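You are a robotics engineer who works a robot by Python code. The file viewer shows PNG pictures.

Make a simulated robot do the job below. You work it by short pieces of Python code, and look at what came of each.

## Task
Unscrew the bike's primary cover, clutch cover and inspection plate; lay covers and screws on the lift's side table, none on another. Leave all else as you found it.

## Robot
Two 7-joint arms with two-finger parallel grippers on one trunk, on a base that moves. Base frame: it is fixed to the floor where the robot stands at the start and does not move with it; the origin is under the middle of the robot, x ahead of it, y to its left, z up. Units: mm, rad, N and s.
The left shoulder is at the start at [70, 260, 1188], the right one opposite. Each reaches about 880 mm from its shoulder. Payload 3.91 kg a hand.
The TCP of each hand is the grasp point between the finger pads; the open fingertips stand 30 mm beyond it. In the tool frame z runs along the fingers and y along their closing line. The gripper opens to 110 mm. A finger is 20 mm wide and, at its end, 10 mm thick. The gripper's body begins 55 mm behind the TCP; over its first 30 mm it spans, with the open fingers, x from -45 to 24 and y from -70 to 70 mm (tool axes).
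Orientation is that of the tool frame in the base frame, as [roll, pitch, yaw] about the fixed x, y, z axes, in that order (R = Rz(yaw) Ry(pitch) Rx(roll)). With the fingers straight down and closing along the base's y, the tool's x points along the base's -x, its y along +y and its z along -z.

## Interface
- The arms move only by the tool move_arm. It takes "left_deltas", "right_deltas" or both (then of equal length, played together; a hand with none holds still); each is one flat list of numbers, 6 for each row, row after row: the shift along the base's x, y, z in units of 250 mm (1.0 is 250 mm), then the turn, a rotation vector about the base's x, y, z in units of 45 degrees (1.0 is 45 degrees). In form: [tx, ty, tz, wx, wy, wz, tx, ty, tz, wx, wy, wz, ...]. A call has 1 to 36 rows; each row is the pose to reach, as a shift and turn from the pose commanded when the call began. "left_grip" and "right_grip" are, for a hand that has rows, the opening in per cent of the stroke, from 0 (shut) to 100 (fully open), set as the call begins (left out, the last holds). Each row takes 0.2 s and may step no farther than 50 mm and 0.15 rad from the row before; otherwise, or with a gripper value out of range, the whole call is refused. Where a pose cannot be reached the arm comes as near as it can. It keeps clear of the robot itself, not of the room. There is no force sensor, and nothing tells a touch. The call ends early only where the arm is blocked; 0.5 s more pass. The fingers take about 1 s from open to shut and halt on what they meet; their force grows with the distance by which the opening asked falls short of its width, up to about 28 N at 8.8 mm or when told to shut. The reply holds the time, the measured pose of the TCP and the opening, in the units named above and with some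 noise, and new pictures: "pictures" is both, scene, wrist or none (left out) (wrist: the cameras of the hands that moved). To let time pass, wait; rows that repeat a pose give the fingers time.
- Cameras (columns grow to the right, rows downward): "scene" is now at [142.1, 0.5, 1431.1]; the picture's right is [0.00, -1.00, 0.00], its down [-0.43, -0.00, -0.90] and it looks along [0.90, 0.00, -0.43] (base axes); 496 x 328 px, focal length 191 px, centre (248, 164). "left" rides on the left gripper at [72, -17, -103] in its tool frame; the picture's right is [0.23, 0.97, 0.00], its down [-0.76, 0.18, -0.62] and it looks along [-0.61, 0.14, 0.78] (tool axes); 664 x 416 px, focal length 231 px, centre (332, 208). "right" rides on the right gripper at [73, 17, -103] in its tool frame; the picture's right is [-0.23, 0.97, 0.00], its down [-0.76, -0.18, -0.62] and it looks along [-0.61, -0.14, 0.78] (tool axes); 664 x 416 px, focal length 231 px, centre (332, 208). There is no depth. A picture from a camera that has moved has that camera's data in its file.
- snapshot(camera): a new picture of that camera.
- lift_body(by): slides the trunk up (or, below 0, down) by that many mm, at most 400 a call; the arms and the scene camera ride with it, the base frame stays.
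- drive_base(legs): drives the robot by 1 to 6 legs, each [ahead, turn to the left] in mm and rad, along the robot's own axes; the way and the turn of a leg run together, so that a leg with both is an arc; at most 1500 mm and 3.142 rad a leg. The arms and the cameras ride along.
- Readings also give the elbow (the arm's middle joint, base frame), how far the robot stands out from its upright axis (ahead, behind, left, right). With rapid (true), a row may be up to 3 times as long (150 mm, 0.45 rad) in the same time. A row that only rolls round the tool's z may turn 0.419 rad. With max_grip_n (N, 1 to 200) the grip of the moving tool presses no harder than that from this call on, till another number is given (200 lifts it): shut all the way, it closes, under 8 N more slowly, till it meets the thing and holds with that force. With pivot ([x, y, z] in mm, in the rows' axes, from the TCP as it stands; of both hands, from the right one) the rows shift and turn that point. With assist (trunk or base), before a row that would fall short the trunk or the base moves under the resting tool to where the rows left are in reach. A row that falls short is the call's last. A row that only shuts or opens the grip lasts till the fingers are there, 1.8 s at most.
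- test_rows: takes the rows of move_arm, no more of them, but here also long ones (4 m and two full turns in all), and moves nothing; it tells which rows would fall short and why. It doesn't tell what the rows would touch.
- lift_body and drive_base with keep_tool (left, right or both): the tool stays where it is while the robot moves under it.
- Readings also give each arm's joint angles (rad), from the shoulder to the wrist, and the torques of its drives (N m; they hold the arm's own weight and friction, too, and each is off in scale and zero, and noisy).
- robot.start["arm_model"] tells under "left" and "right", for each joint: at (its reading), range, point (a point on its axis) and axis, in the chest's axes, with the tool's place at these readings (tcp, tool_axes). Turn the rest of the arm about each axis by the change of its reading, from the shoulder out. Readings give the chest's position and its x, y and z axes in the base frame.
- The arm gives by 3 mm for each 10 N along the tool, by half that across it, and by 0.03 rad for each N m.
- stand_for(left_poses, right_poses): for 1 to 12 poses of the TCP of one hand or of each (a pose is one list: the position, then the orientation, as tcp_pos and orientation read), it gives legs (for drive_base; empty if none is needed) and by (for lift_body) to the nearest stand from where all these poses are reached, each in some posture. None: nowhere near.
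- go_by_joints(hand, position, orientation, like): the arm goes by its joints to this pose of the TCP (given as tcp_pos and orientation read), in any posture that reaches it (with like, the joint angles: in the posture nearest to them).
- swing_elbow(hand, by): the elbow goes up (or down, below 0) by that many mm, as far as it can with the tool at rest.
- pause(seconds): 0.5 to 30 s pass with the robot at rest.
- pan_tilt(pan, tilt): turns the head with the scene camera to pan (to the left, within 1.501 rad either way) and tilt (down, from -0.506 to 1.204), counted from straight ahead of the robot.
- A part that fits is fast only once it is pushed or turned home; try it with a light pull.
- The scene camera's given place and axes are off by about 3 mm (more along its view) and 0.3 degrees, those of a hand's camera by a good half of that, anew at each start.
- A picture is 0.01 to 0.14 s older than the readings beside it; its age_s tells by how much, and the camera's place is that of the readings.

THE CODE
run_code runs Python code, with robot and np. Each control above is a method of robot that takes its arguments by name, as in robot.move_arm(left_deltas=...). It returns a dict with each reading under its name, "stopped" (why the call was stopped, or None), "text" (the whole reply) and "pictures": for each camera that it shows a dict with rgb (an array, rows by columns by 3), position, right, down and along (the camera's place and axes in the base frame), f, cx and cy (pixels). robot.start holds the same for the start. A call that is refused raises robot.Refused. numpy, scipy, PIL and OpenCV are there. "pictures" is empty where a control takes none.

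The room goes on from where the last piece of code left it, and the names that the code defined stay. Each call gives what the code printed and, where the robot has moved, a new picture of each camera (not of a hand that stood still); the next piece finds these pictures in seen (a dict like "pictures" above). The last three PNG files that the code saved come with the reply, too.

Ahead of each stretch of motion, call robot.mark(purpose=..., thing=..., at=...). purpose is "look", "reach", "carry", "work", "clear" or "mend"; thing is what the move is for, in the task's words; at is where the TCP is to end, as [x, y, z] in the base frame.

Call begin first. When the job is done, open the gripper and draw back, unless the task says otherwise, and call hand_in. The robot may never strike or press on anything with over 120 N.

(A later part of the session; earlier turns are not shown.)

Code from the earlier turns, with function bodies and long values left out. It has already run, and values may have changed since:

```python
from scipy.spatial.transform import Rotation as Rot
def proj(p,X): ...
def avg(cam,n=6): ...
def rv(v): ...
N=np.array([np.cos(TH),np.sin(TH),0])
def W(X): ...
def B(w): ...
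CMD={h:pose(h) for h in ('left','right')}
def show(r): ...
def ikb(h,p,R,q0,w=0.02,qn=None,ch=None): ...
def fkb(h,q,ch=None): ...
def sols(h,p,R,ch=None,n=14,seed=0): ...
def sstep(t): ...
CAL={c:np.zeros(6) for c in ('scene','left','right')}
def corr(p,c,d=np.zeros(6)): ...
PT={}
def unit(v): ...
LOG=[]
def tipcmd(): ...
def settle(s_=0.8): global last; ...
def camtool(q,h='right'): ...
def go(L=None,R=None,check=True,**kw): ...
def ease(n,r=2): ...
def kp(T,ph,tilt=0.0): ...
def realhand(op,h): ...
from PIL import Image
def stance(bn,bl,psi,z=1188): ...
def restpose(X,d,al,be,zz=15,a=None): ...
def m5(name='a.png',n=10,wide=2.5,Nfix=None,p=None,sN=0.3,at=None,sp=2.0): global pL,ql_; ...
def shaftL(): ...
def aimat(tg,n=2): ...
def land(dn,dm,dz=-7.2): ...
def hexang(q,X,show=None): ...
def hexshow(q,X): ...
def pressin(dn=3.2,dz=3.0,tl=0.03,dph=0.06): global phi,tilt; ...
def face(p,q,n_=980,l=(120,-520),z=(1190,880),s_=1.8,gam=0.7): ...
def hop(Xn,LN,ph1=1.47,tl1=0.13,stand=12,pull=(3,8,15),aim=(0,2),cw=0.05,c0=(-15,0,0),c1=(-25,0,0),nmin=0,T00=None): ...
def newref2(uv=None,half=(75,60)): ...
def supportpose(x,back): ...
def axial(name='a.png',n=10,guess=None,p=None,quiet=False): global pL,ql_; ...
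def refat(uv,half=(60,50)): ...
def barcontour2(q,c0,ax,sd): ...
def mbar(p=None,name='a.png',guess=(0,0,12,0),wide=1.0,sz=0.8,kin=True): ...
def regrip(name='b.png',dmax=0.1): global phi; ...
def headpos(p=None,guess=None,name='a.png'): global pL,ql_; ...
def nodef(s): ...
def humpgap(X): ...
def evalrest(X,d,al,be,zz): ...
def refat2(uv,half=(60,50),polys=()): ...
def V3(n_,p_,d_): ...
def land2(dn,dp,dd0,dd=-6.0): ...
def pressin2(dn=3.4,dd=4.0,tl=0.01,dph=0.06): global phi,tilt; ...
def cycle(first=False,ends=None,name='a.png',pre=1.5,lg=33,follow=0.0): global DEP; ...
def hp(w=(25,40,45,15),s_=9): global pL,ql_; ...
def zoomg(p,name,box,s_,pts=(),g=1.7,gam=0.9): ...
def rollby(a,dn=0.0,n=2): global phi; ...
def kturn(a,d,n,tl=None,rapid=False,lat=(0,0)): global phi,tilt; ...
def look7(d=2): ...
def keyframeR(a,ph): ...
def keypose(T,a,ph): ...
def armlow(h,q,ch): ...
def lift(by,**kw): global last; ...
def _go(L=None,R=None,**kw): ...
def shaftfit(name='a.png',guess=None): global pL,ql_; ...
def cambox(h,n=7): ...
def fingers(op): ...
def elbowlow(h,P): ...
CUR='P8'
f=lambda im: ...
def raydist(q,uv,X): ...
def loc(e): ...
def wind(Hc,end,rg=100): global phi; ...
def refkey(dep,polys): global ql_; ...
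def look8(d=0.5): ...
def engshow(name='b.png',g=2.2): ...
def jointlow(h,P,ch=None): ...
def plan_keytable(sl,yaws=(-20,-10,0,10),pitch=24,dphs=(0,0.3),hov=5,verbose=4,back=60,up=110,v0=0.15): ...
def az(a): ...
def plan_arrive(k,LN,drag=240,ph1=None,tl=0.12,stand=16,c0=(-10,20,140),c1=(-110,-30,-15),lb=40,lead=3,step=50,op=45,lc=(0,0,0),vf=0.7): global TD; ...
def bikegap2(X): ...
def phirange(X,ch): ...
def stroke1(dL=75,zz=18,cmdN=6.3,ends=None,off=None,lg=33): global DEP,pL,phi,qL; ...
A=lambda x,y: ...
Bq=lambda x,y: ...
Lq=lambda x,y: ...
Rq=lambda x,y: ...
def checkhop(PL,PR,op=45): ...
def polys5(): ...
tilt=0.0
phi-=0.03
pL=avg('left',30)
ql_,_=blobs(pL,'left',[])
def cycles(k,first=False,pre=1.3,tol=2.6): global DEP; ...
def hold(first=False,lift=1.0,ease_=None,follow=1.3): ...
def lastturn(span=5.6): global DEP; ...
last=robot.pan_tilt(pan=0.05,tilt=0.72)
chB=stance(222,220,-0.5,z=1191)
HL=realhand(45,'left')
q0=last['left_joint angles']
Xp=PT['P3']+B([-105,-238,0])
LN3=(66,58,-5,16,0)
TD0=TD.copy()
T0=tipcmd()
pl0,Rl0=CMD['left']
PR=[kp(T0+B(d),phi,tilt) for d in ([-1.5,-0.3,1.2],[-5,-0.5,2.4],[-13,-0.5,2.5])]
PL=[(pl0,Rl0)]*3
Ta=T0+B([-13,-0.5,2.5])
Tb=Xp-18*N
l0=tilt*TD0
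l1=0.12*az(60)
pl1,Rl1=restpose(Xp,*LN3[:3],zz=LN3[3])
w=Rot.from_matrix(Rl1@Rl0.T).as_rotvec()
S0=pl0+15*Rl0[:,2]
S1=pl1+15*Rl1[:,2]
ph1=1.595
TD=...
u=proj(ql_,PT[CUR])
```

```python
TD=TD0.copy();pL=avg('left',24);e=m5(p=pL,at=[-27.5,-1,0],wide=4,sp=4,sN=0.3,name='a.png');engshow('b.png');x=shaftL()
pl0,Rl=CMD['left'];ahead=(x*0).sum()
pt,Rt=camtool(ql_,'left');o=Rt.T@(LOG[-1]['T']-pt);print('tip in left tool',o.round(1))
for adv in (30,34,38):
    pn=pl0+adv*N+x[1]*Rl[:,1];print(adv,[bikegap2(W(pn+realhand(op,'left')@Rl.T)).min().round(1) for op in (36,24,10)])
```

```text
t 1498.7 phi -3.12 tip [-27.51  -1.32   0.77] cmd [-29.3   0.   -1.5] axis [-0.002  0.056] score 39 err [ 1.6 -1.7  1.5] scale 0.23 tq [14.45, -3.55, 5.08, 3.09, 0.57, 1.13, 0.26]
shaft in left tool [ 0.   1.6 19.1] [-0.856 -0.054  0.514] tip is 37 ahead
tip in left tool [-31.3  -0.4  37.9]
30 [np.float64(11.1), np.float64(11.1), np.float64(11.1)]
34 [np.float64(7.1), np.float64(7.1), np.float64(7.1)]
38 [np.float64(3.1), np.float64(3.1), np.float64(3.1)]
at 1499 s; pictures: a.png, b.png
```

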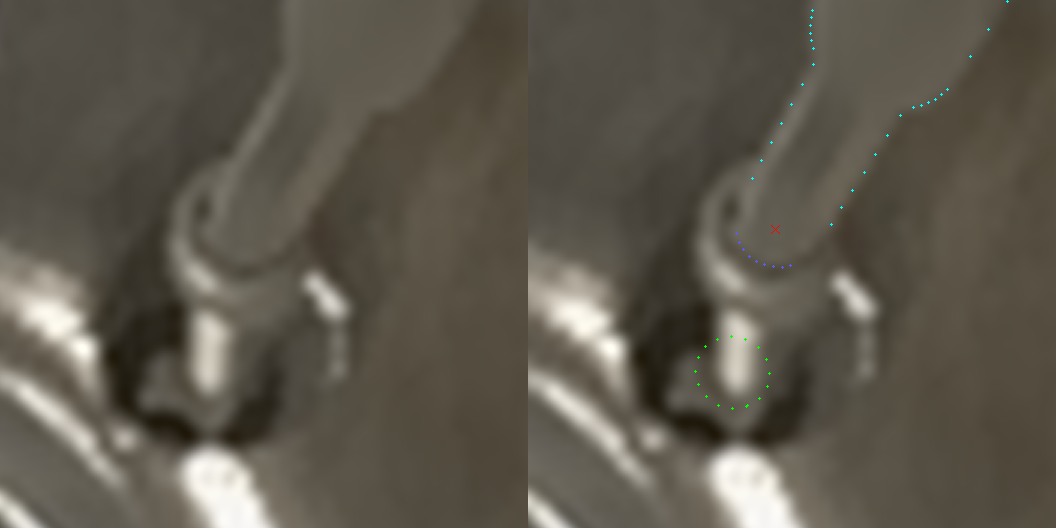

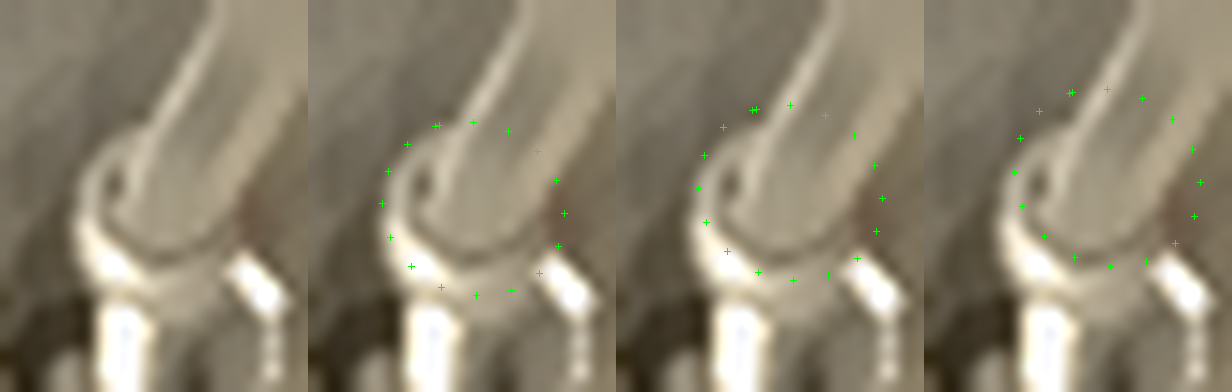

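```python
pn=pl0+34.5*N-0.4*Rl[:,1]
robot.mark(purpose='mend',thing='primary cover screw: steady its head so the key can be pushed home',at=[float(x) for x in pn])
go(L=[(pl0+(pn-pl0)*t,Rl) for t in ease(4,1)],lg=26,quiet=True);settle(0.5)
pL=avg('left',10);qL=corr(pL,CAL['left']);pt,Rt=camtool(qL,'left')
a=zoomg(pL,None,(290,130,380,230),8,pts=[proj(qL,pt+Rt@np.array(v)) for v in ([-2,0,20],[-7,0,23])],g=1.6);Image.fromarray(a).save('a.png');show(last)
```

```text
t=1500.7 stopped=None
 left W=[ 944.6 -236.3 1097.2] err=[-0.4  0.8 -0.5] rot=[0.    0.005 0.007] grip=28.5 q=[ 1.21  0.51 -0.8   1.58 -0.92 -0.66  2.79]
 right W=[ 704.8 -249.3 1076.3] err=[ 1.8 -1.7  1.6] rot=[-0.002 -0.005  0.012] grip=89.4 q=[ 1.02  0.25 -1.66  2.16  1.26 -0.95 -2.97]
at 1501 s; pictures: scene, left, a.png
```

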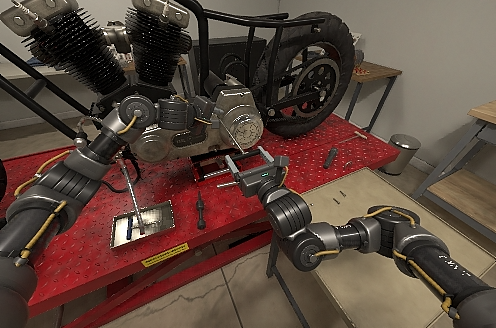

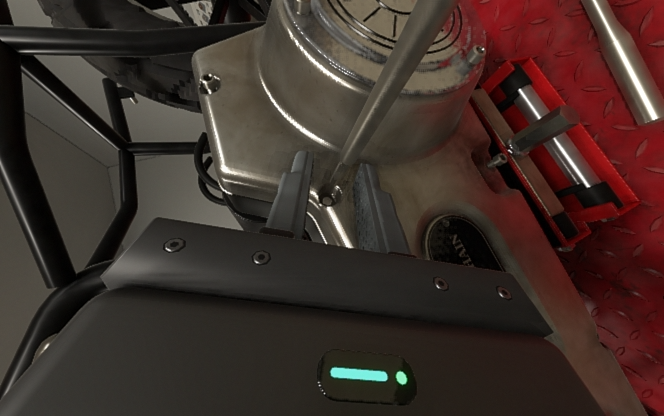

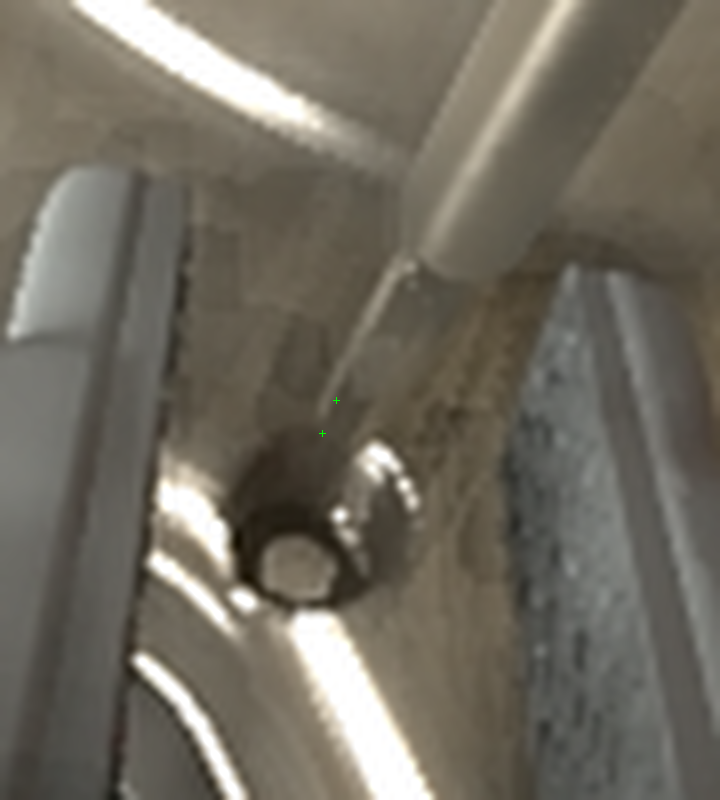

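```python
pS=avg('scene',20);pL=avg('left',16);pR=avg('right',16);qS=corr(pS,CAL['scene']);qL=corr(pL,CAL['left']);qR=corr(pR,CAL['right'])
zoomg(pS,'a.png',(100,120,380,290),5,g=1.1);zoomg(pL,'b.png',(440,0,664,300),4,g=1.5);zoomg(pR,'c.png',(0,60,664,416),2,g=1.4)
```

```text
at 1501 s; pictures: a.png, b.png, c.png
```

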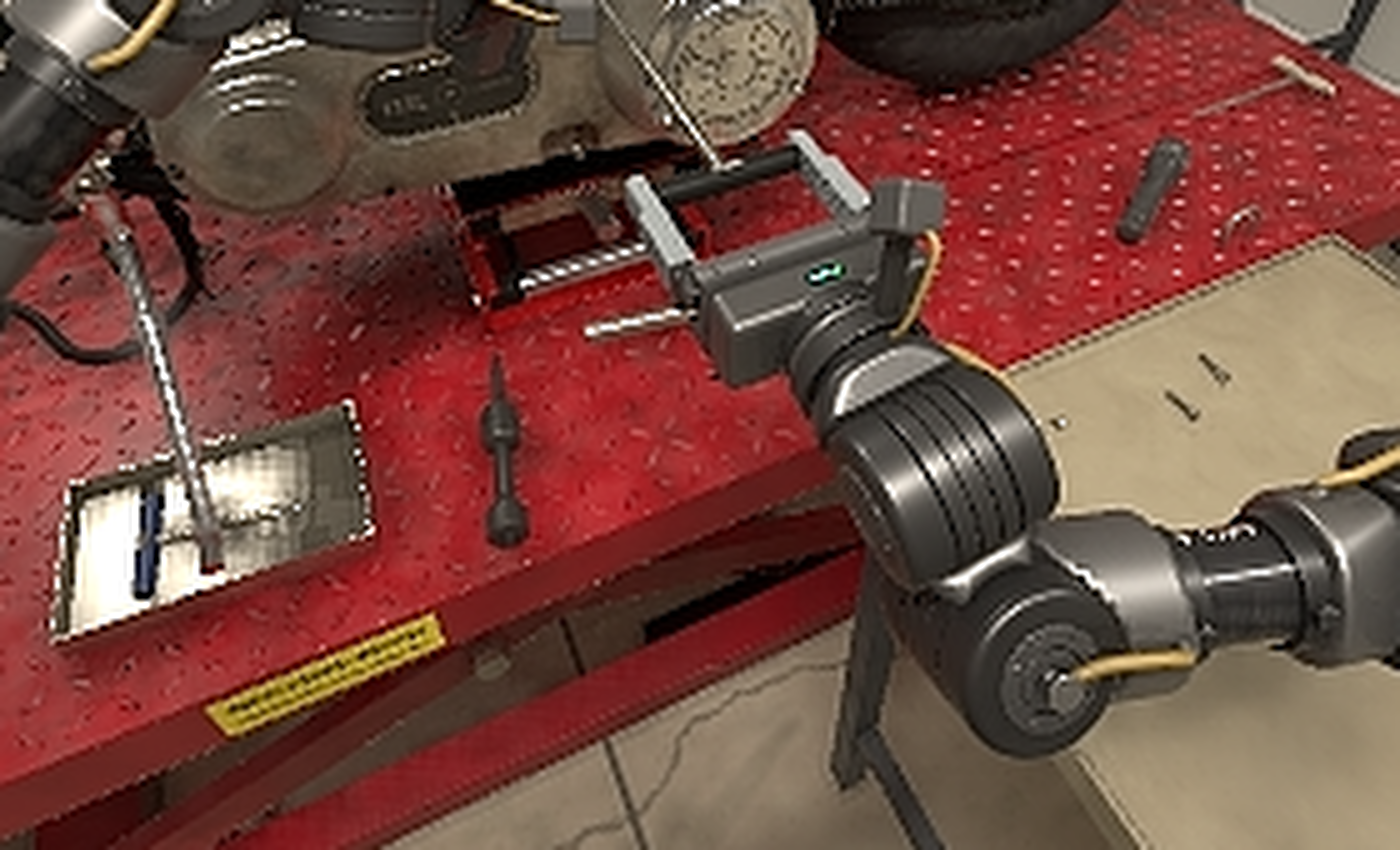

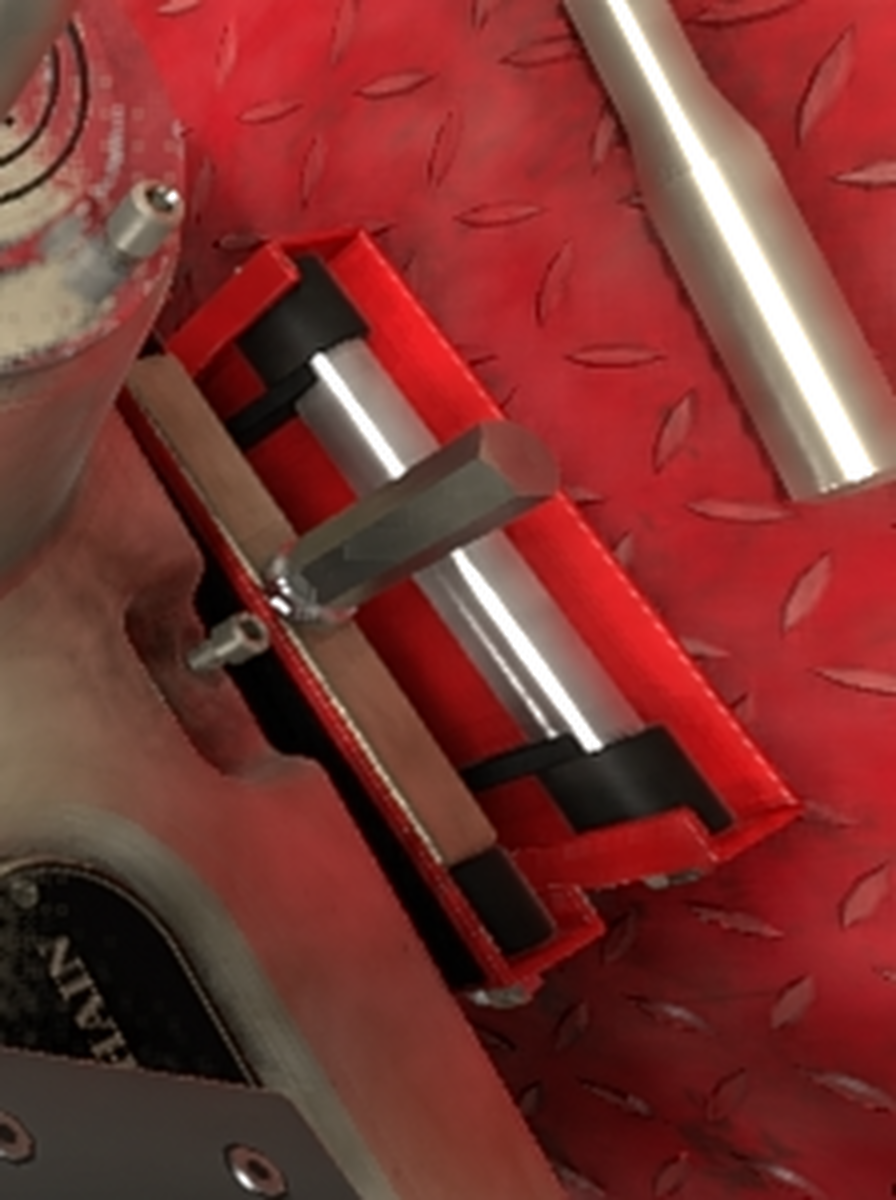

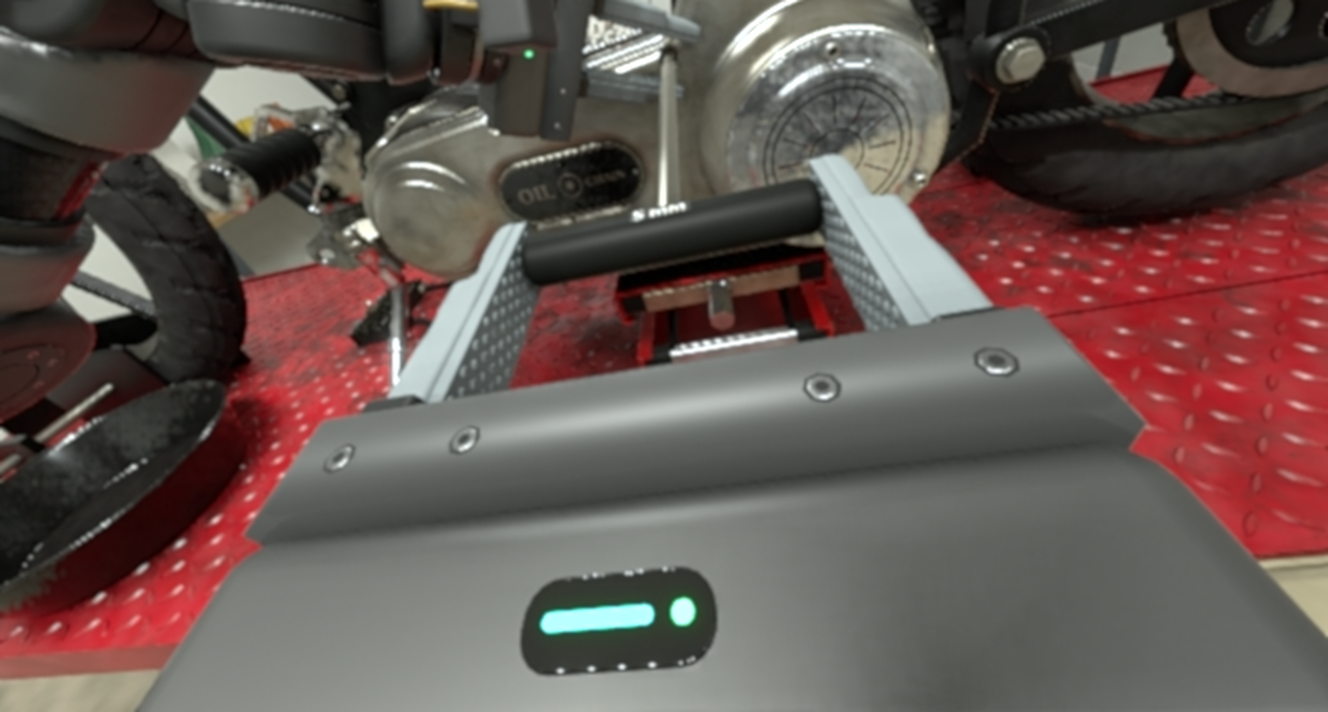

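```python
pS=avg('scene',30);qS=corr(pS,CAL['scene'])
zoomg(pS,'a.png',(0,130,200,290),7,g=1.25);zoomg(pS,'b.png',(150,130,270,240),11,g=1.35);zoomg(pL,'c.png',(0,0,664,416),2,g=1.6)
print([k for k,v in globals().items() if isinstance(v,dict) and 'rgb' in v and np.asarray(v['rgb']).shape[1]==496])
```

```text
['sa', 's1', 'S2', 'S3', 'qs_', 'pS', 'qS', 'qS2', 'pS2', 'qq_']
at 1501 s; pictures: a.png, b.png, c.png
```

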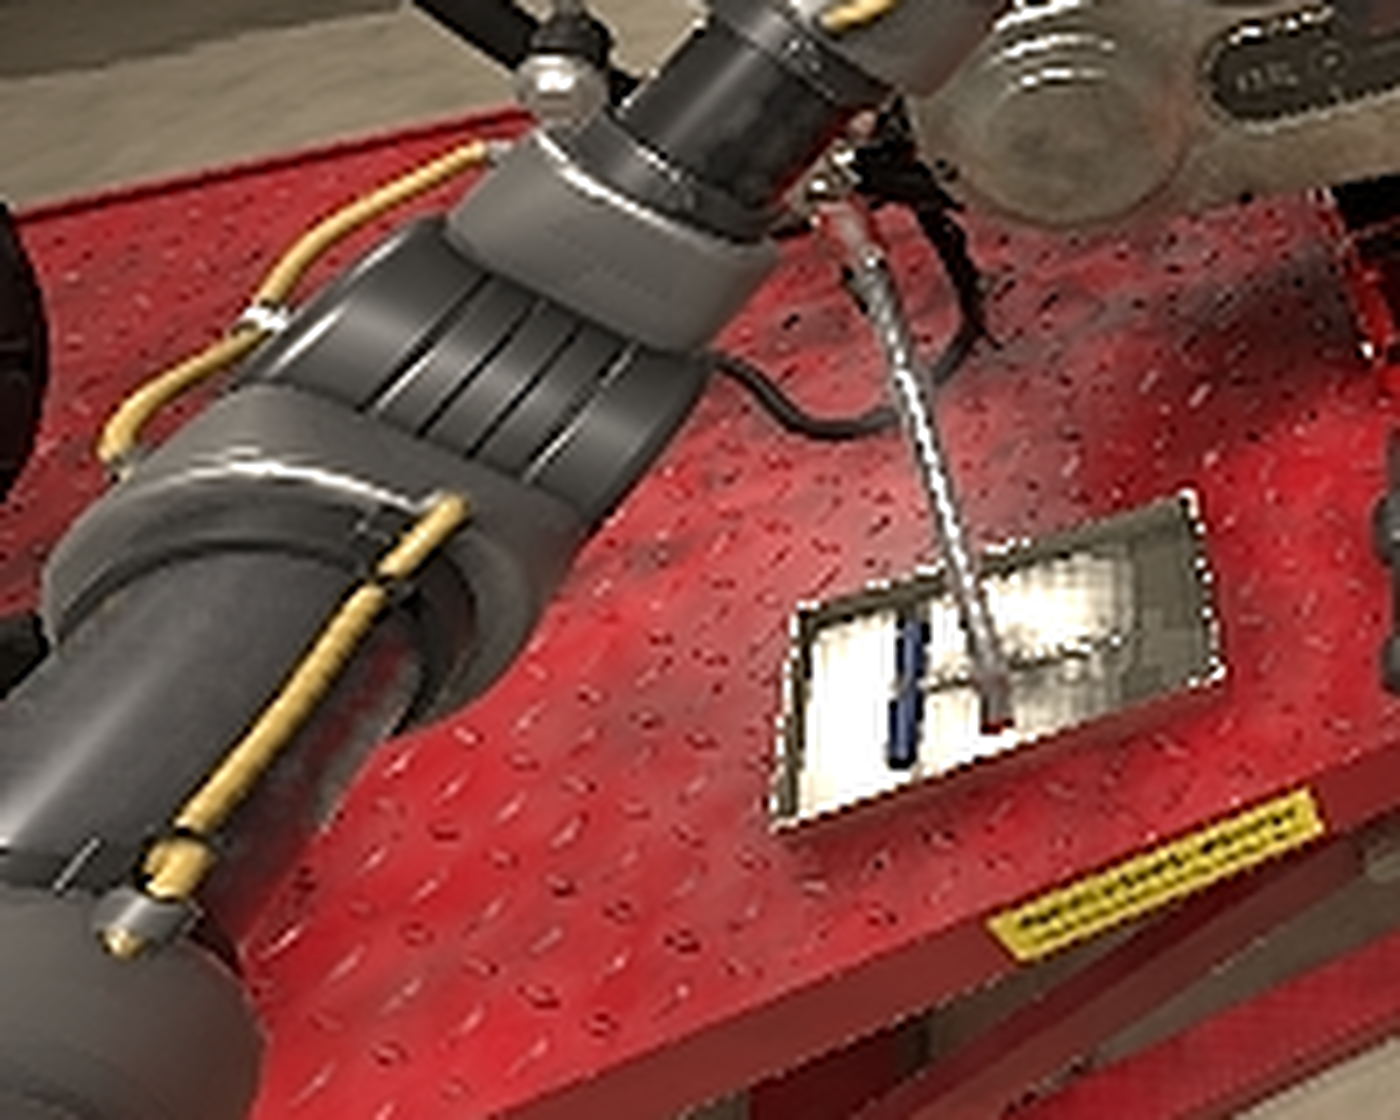

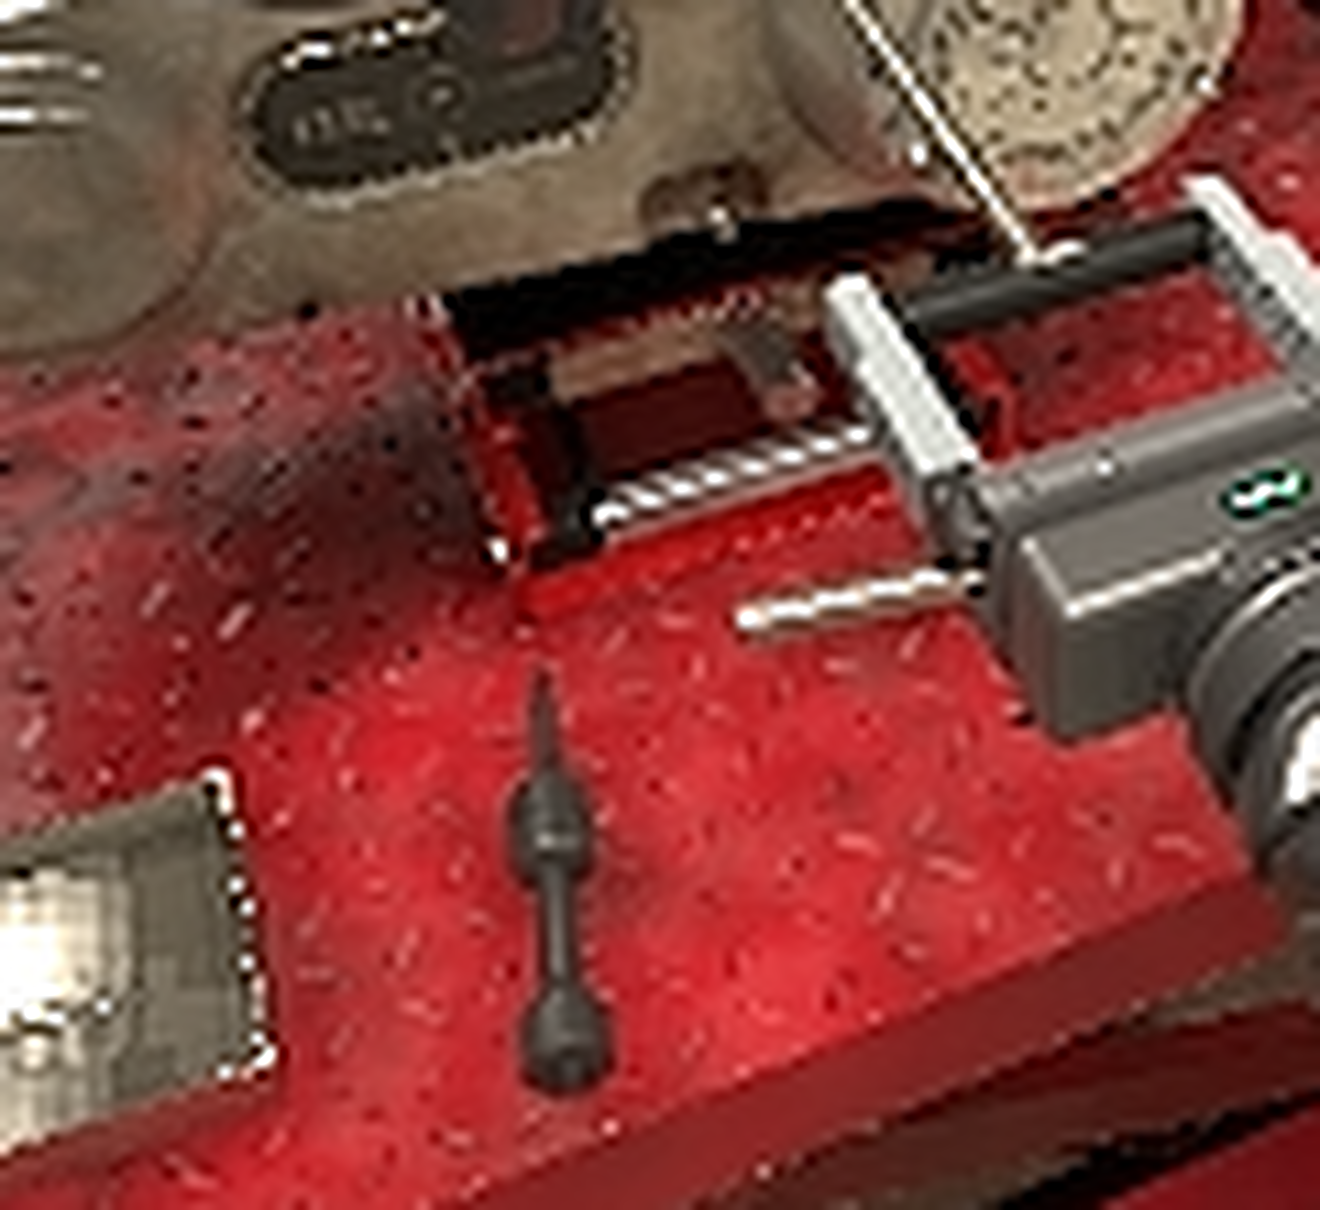

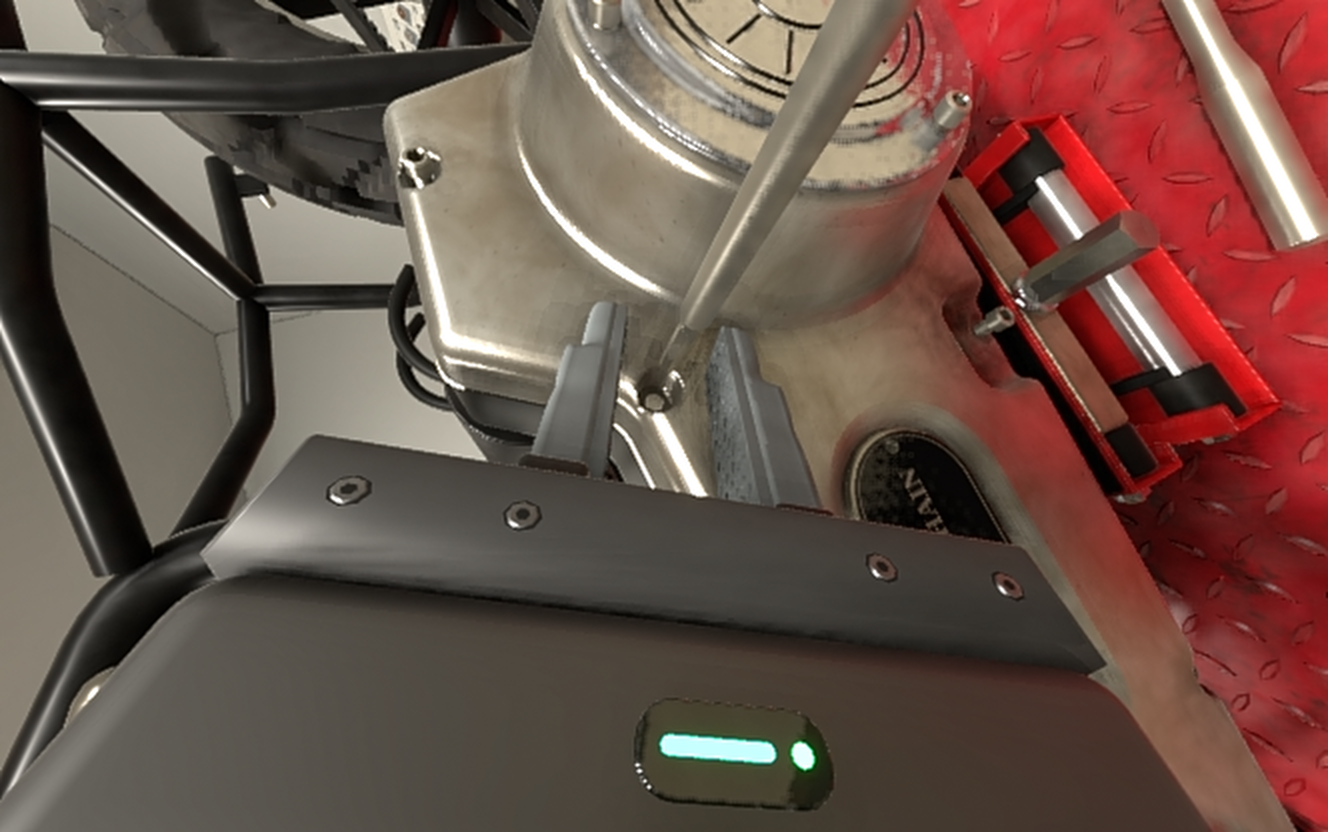

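```python
zoomg(pR,'a.png',(220,0,480,250),5,g=1.3);zoomg(pS,'b.png',(160,85,280,160),11,g=1.3);zoomg(pS,'c.png',(60,220,340,328),5,g=1.5)
```

```text
at 1501 s; pictures: a.png, b.png, c.png
```

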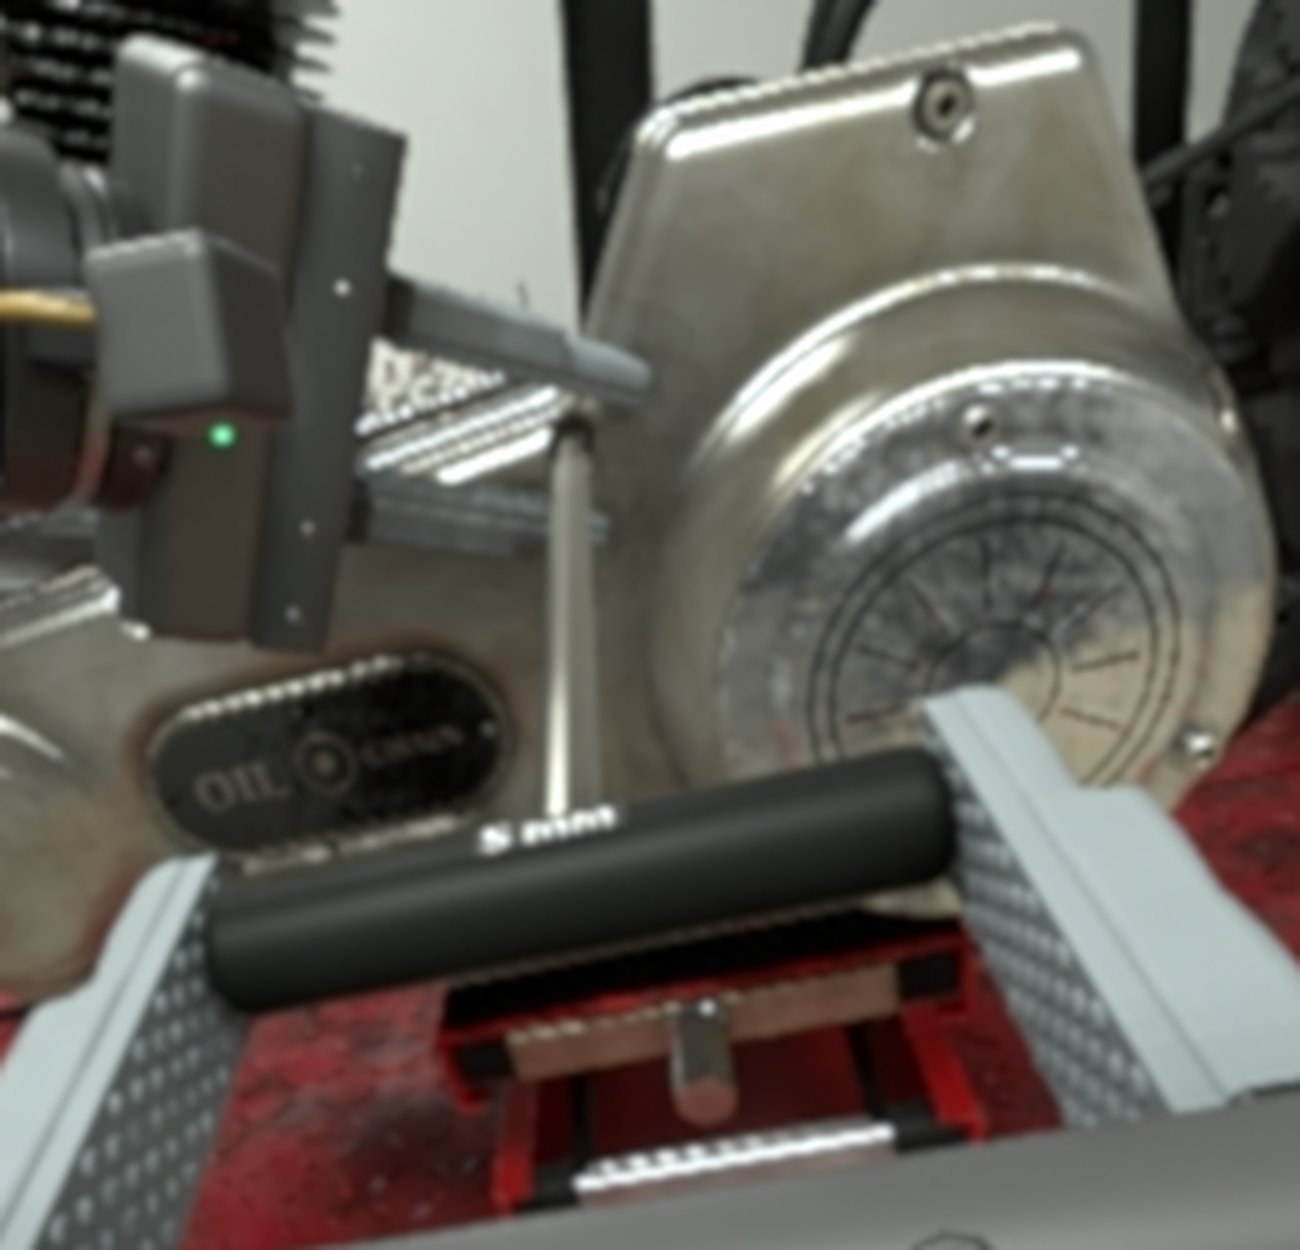

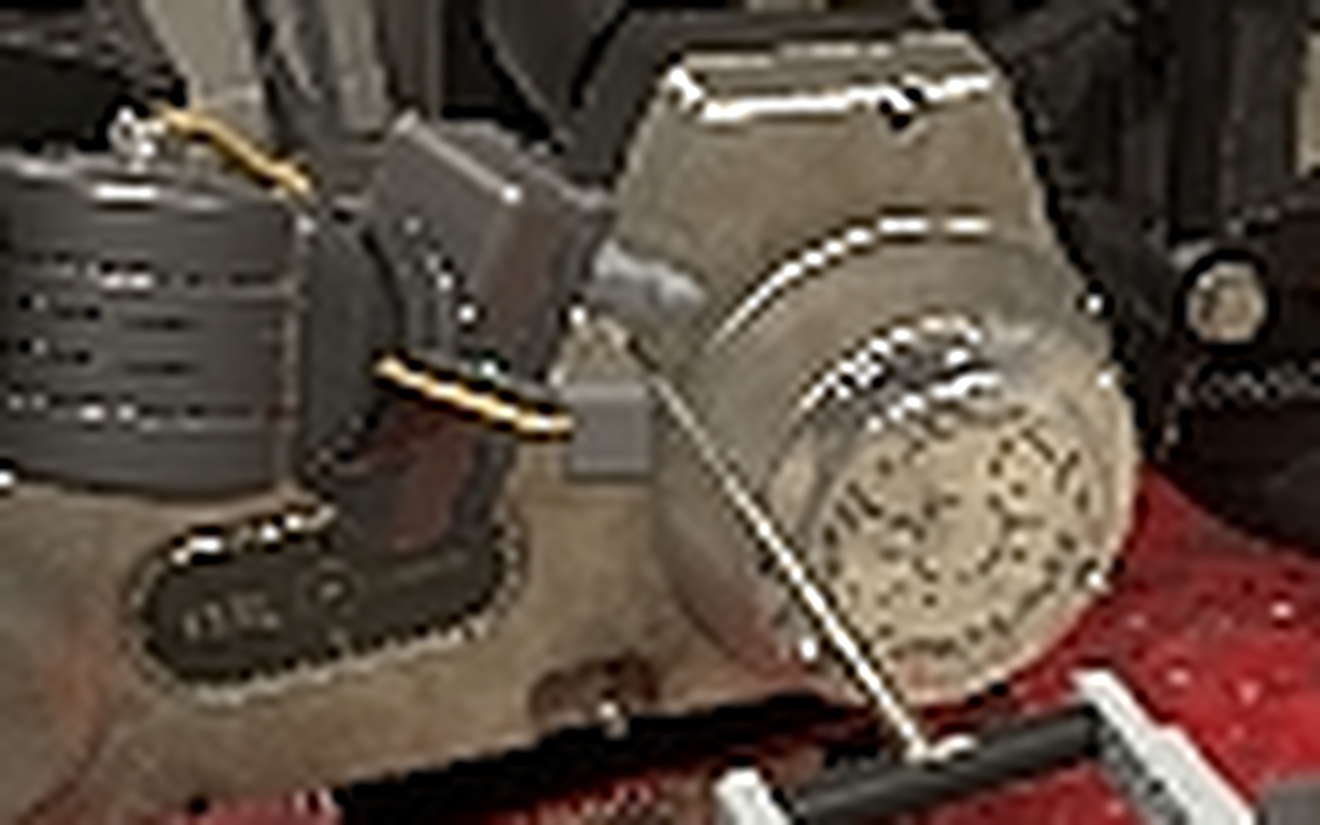

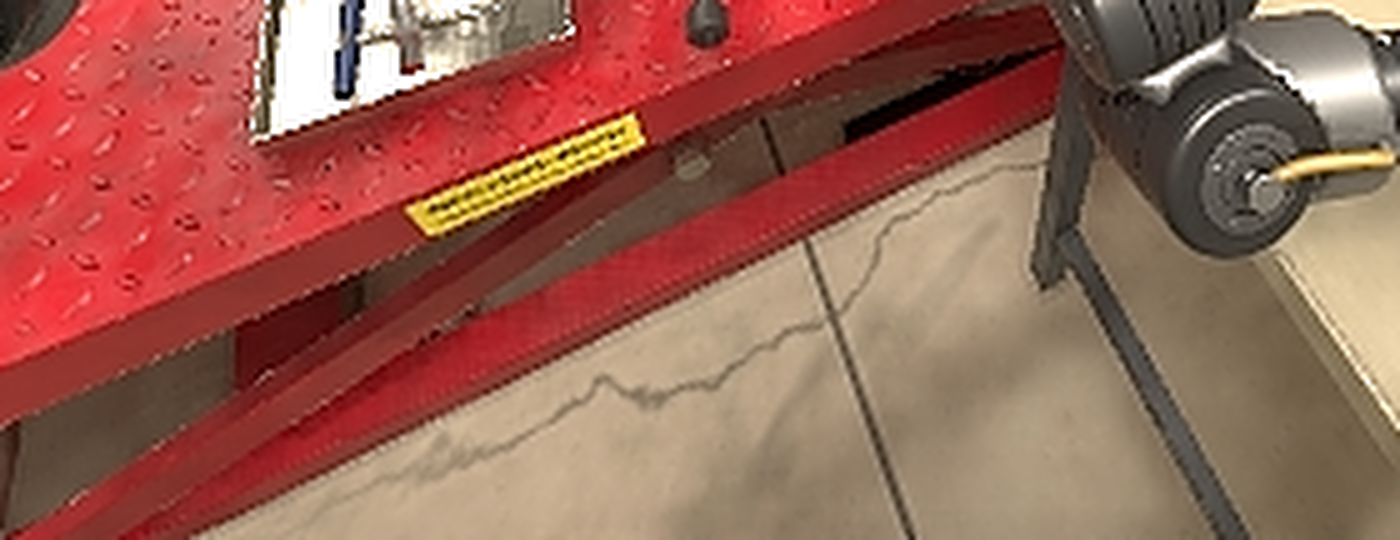

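```python
p0,R0=CMD['right'];Ta=tipcmd();pl0,Rl0=CMD['left'];PR=[];PL=[];Tb=Xp-18*N;l0=tilt*TD0;l1=0.12*az(60);pl1,Rl1=restpose(Xp,*LN3[:3],zz=LN3[3]);w=Rot.from_matrix(Rl1@Rl0.T).as_rotvec();S0=pl0+15*Rl0[:,2];S1=pl1+15*Rl1[:,2];ph1=1.595
for t in ease(14,1):
    T=(1-t)**3*Ta+3*t*(1-t)**2*(Ta-45*N)+3*t*t*(1-t)*(Tb+B([15,-20,20]))+t**3*Tb;e_=sstep(t);l=l0+(l1-l0)*e_;TD=unit(l)
    PR.append(kp(T,phi+(ph1-phi)*t,np.linalg.norm(l)));Rl=rv(w*e_)@Rl0;u_=min(1,e_*1.5+0.5*t);S=T+(S0-Ta)*(1-u_)+(S1-Tb)*u_;PL.append((S-15*Rl[:,2],Rl))
assert checkhop(PL,PR)
robot.mark(purpose='clear',thing='primary cover: hands back before the base shifts',at=[float(x) for x in PR[-1][0]])
go(L=PL,R=PR,lg=40,rapid=True,quiet=True);phi=ph1;tilt=0.12;settle(0.5);show(last)
pS=avg('scene',20);pL=avg('left',16);pR=avg('right',16);qS=corr(pS,CAL['scene']);qL=corr(pL,CAL['left']);qR=corr(pR,CAL['right'])
zoomg(pS,'a.png',(100,120,380,290),5,g=1.1);zoomg(pL,'b.png',(230,0,664,330),3,g=1.6);zoomg(pR,'c.png',(0,0,400,330),3,g=1.7)
```

```text
every row is in reach
R {'n': 14, 'err': np.float64(0.0), 'marg': np.float64(0.12), 'travel': np.float64(4.5), 'maxstep': np.float64(0.37), 'q': array([ 0.61,  0.26, -1.74,  2.24,  1.32, -0.51,  1.48])} [879. 914.]
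L {'n': 14, 'err': np.float64(0.0), 'marg': np.float64(0.16), 'travel': np.float64(1.8), 'maxstep': np.float64(0.16), 'q': array([ 0.39,  0.57, -0.69,  2.08,  0.11, -0.46,  2.24])} [894. 956.]
left-bike [13, 26, 30, 38, 47, 59, 74, 82, 90, 97, 99, 99, 99, 99]
key-bike [26, 36, 45, 47, 49, 53, 58, 65, 72, 79, 87, 94, 99, 99]
left-key [23, 22, 21, 21, 21, 21, 21, 21, 20, 20, 20, 20, 20, 20] hands [78, 72, 67, 66, 69, 73, 66, 53, 40, 40, 43, 52, 63, 69]
t=1504.4 stopped=None
 left W=[ 805.9 -169.7 1002. ] err=[ 0.3  2.2 -1. ] rot=[ 0.003  0.001 -0.001] grip=44.4 q=[ 0.39  0.59 -0.7   2.09  0.13 -0.46  2.25]
 right W=[ 610.4 -201.8  979.1] err=[-0.8 -0.8  0.9] rot=[-0.007  0.013  0.002] grip=89.4 q=[ 0.5   0.27 -1.6   2.25  1.17 -0.52  1.46]
at 1504 s; pictures: scene, right, left, a.png, b.png, c.png
```

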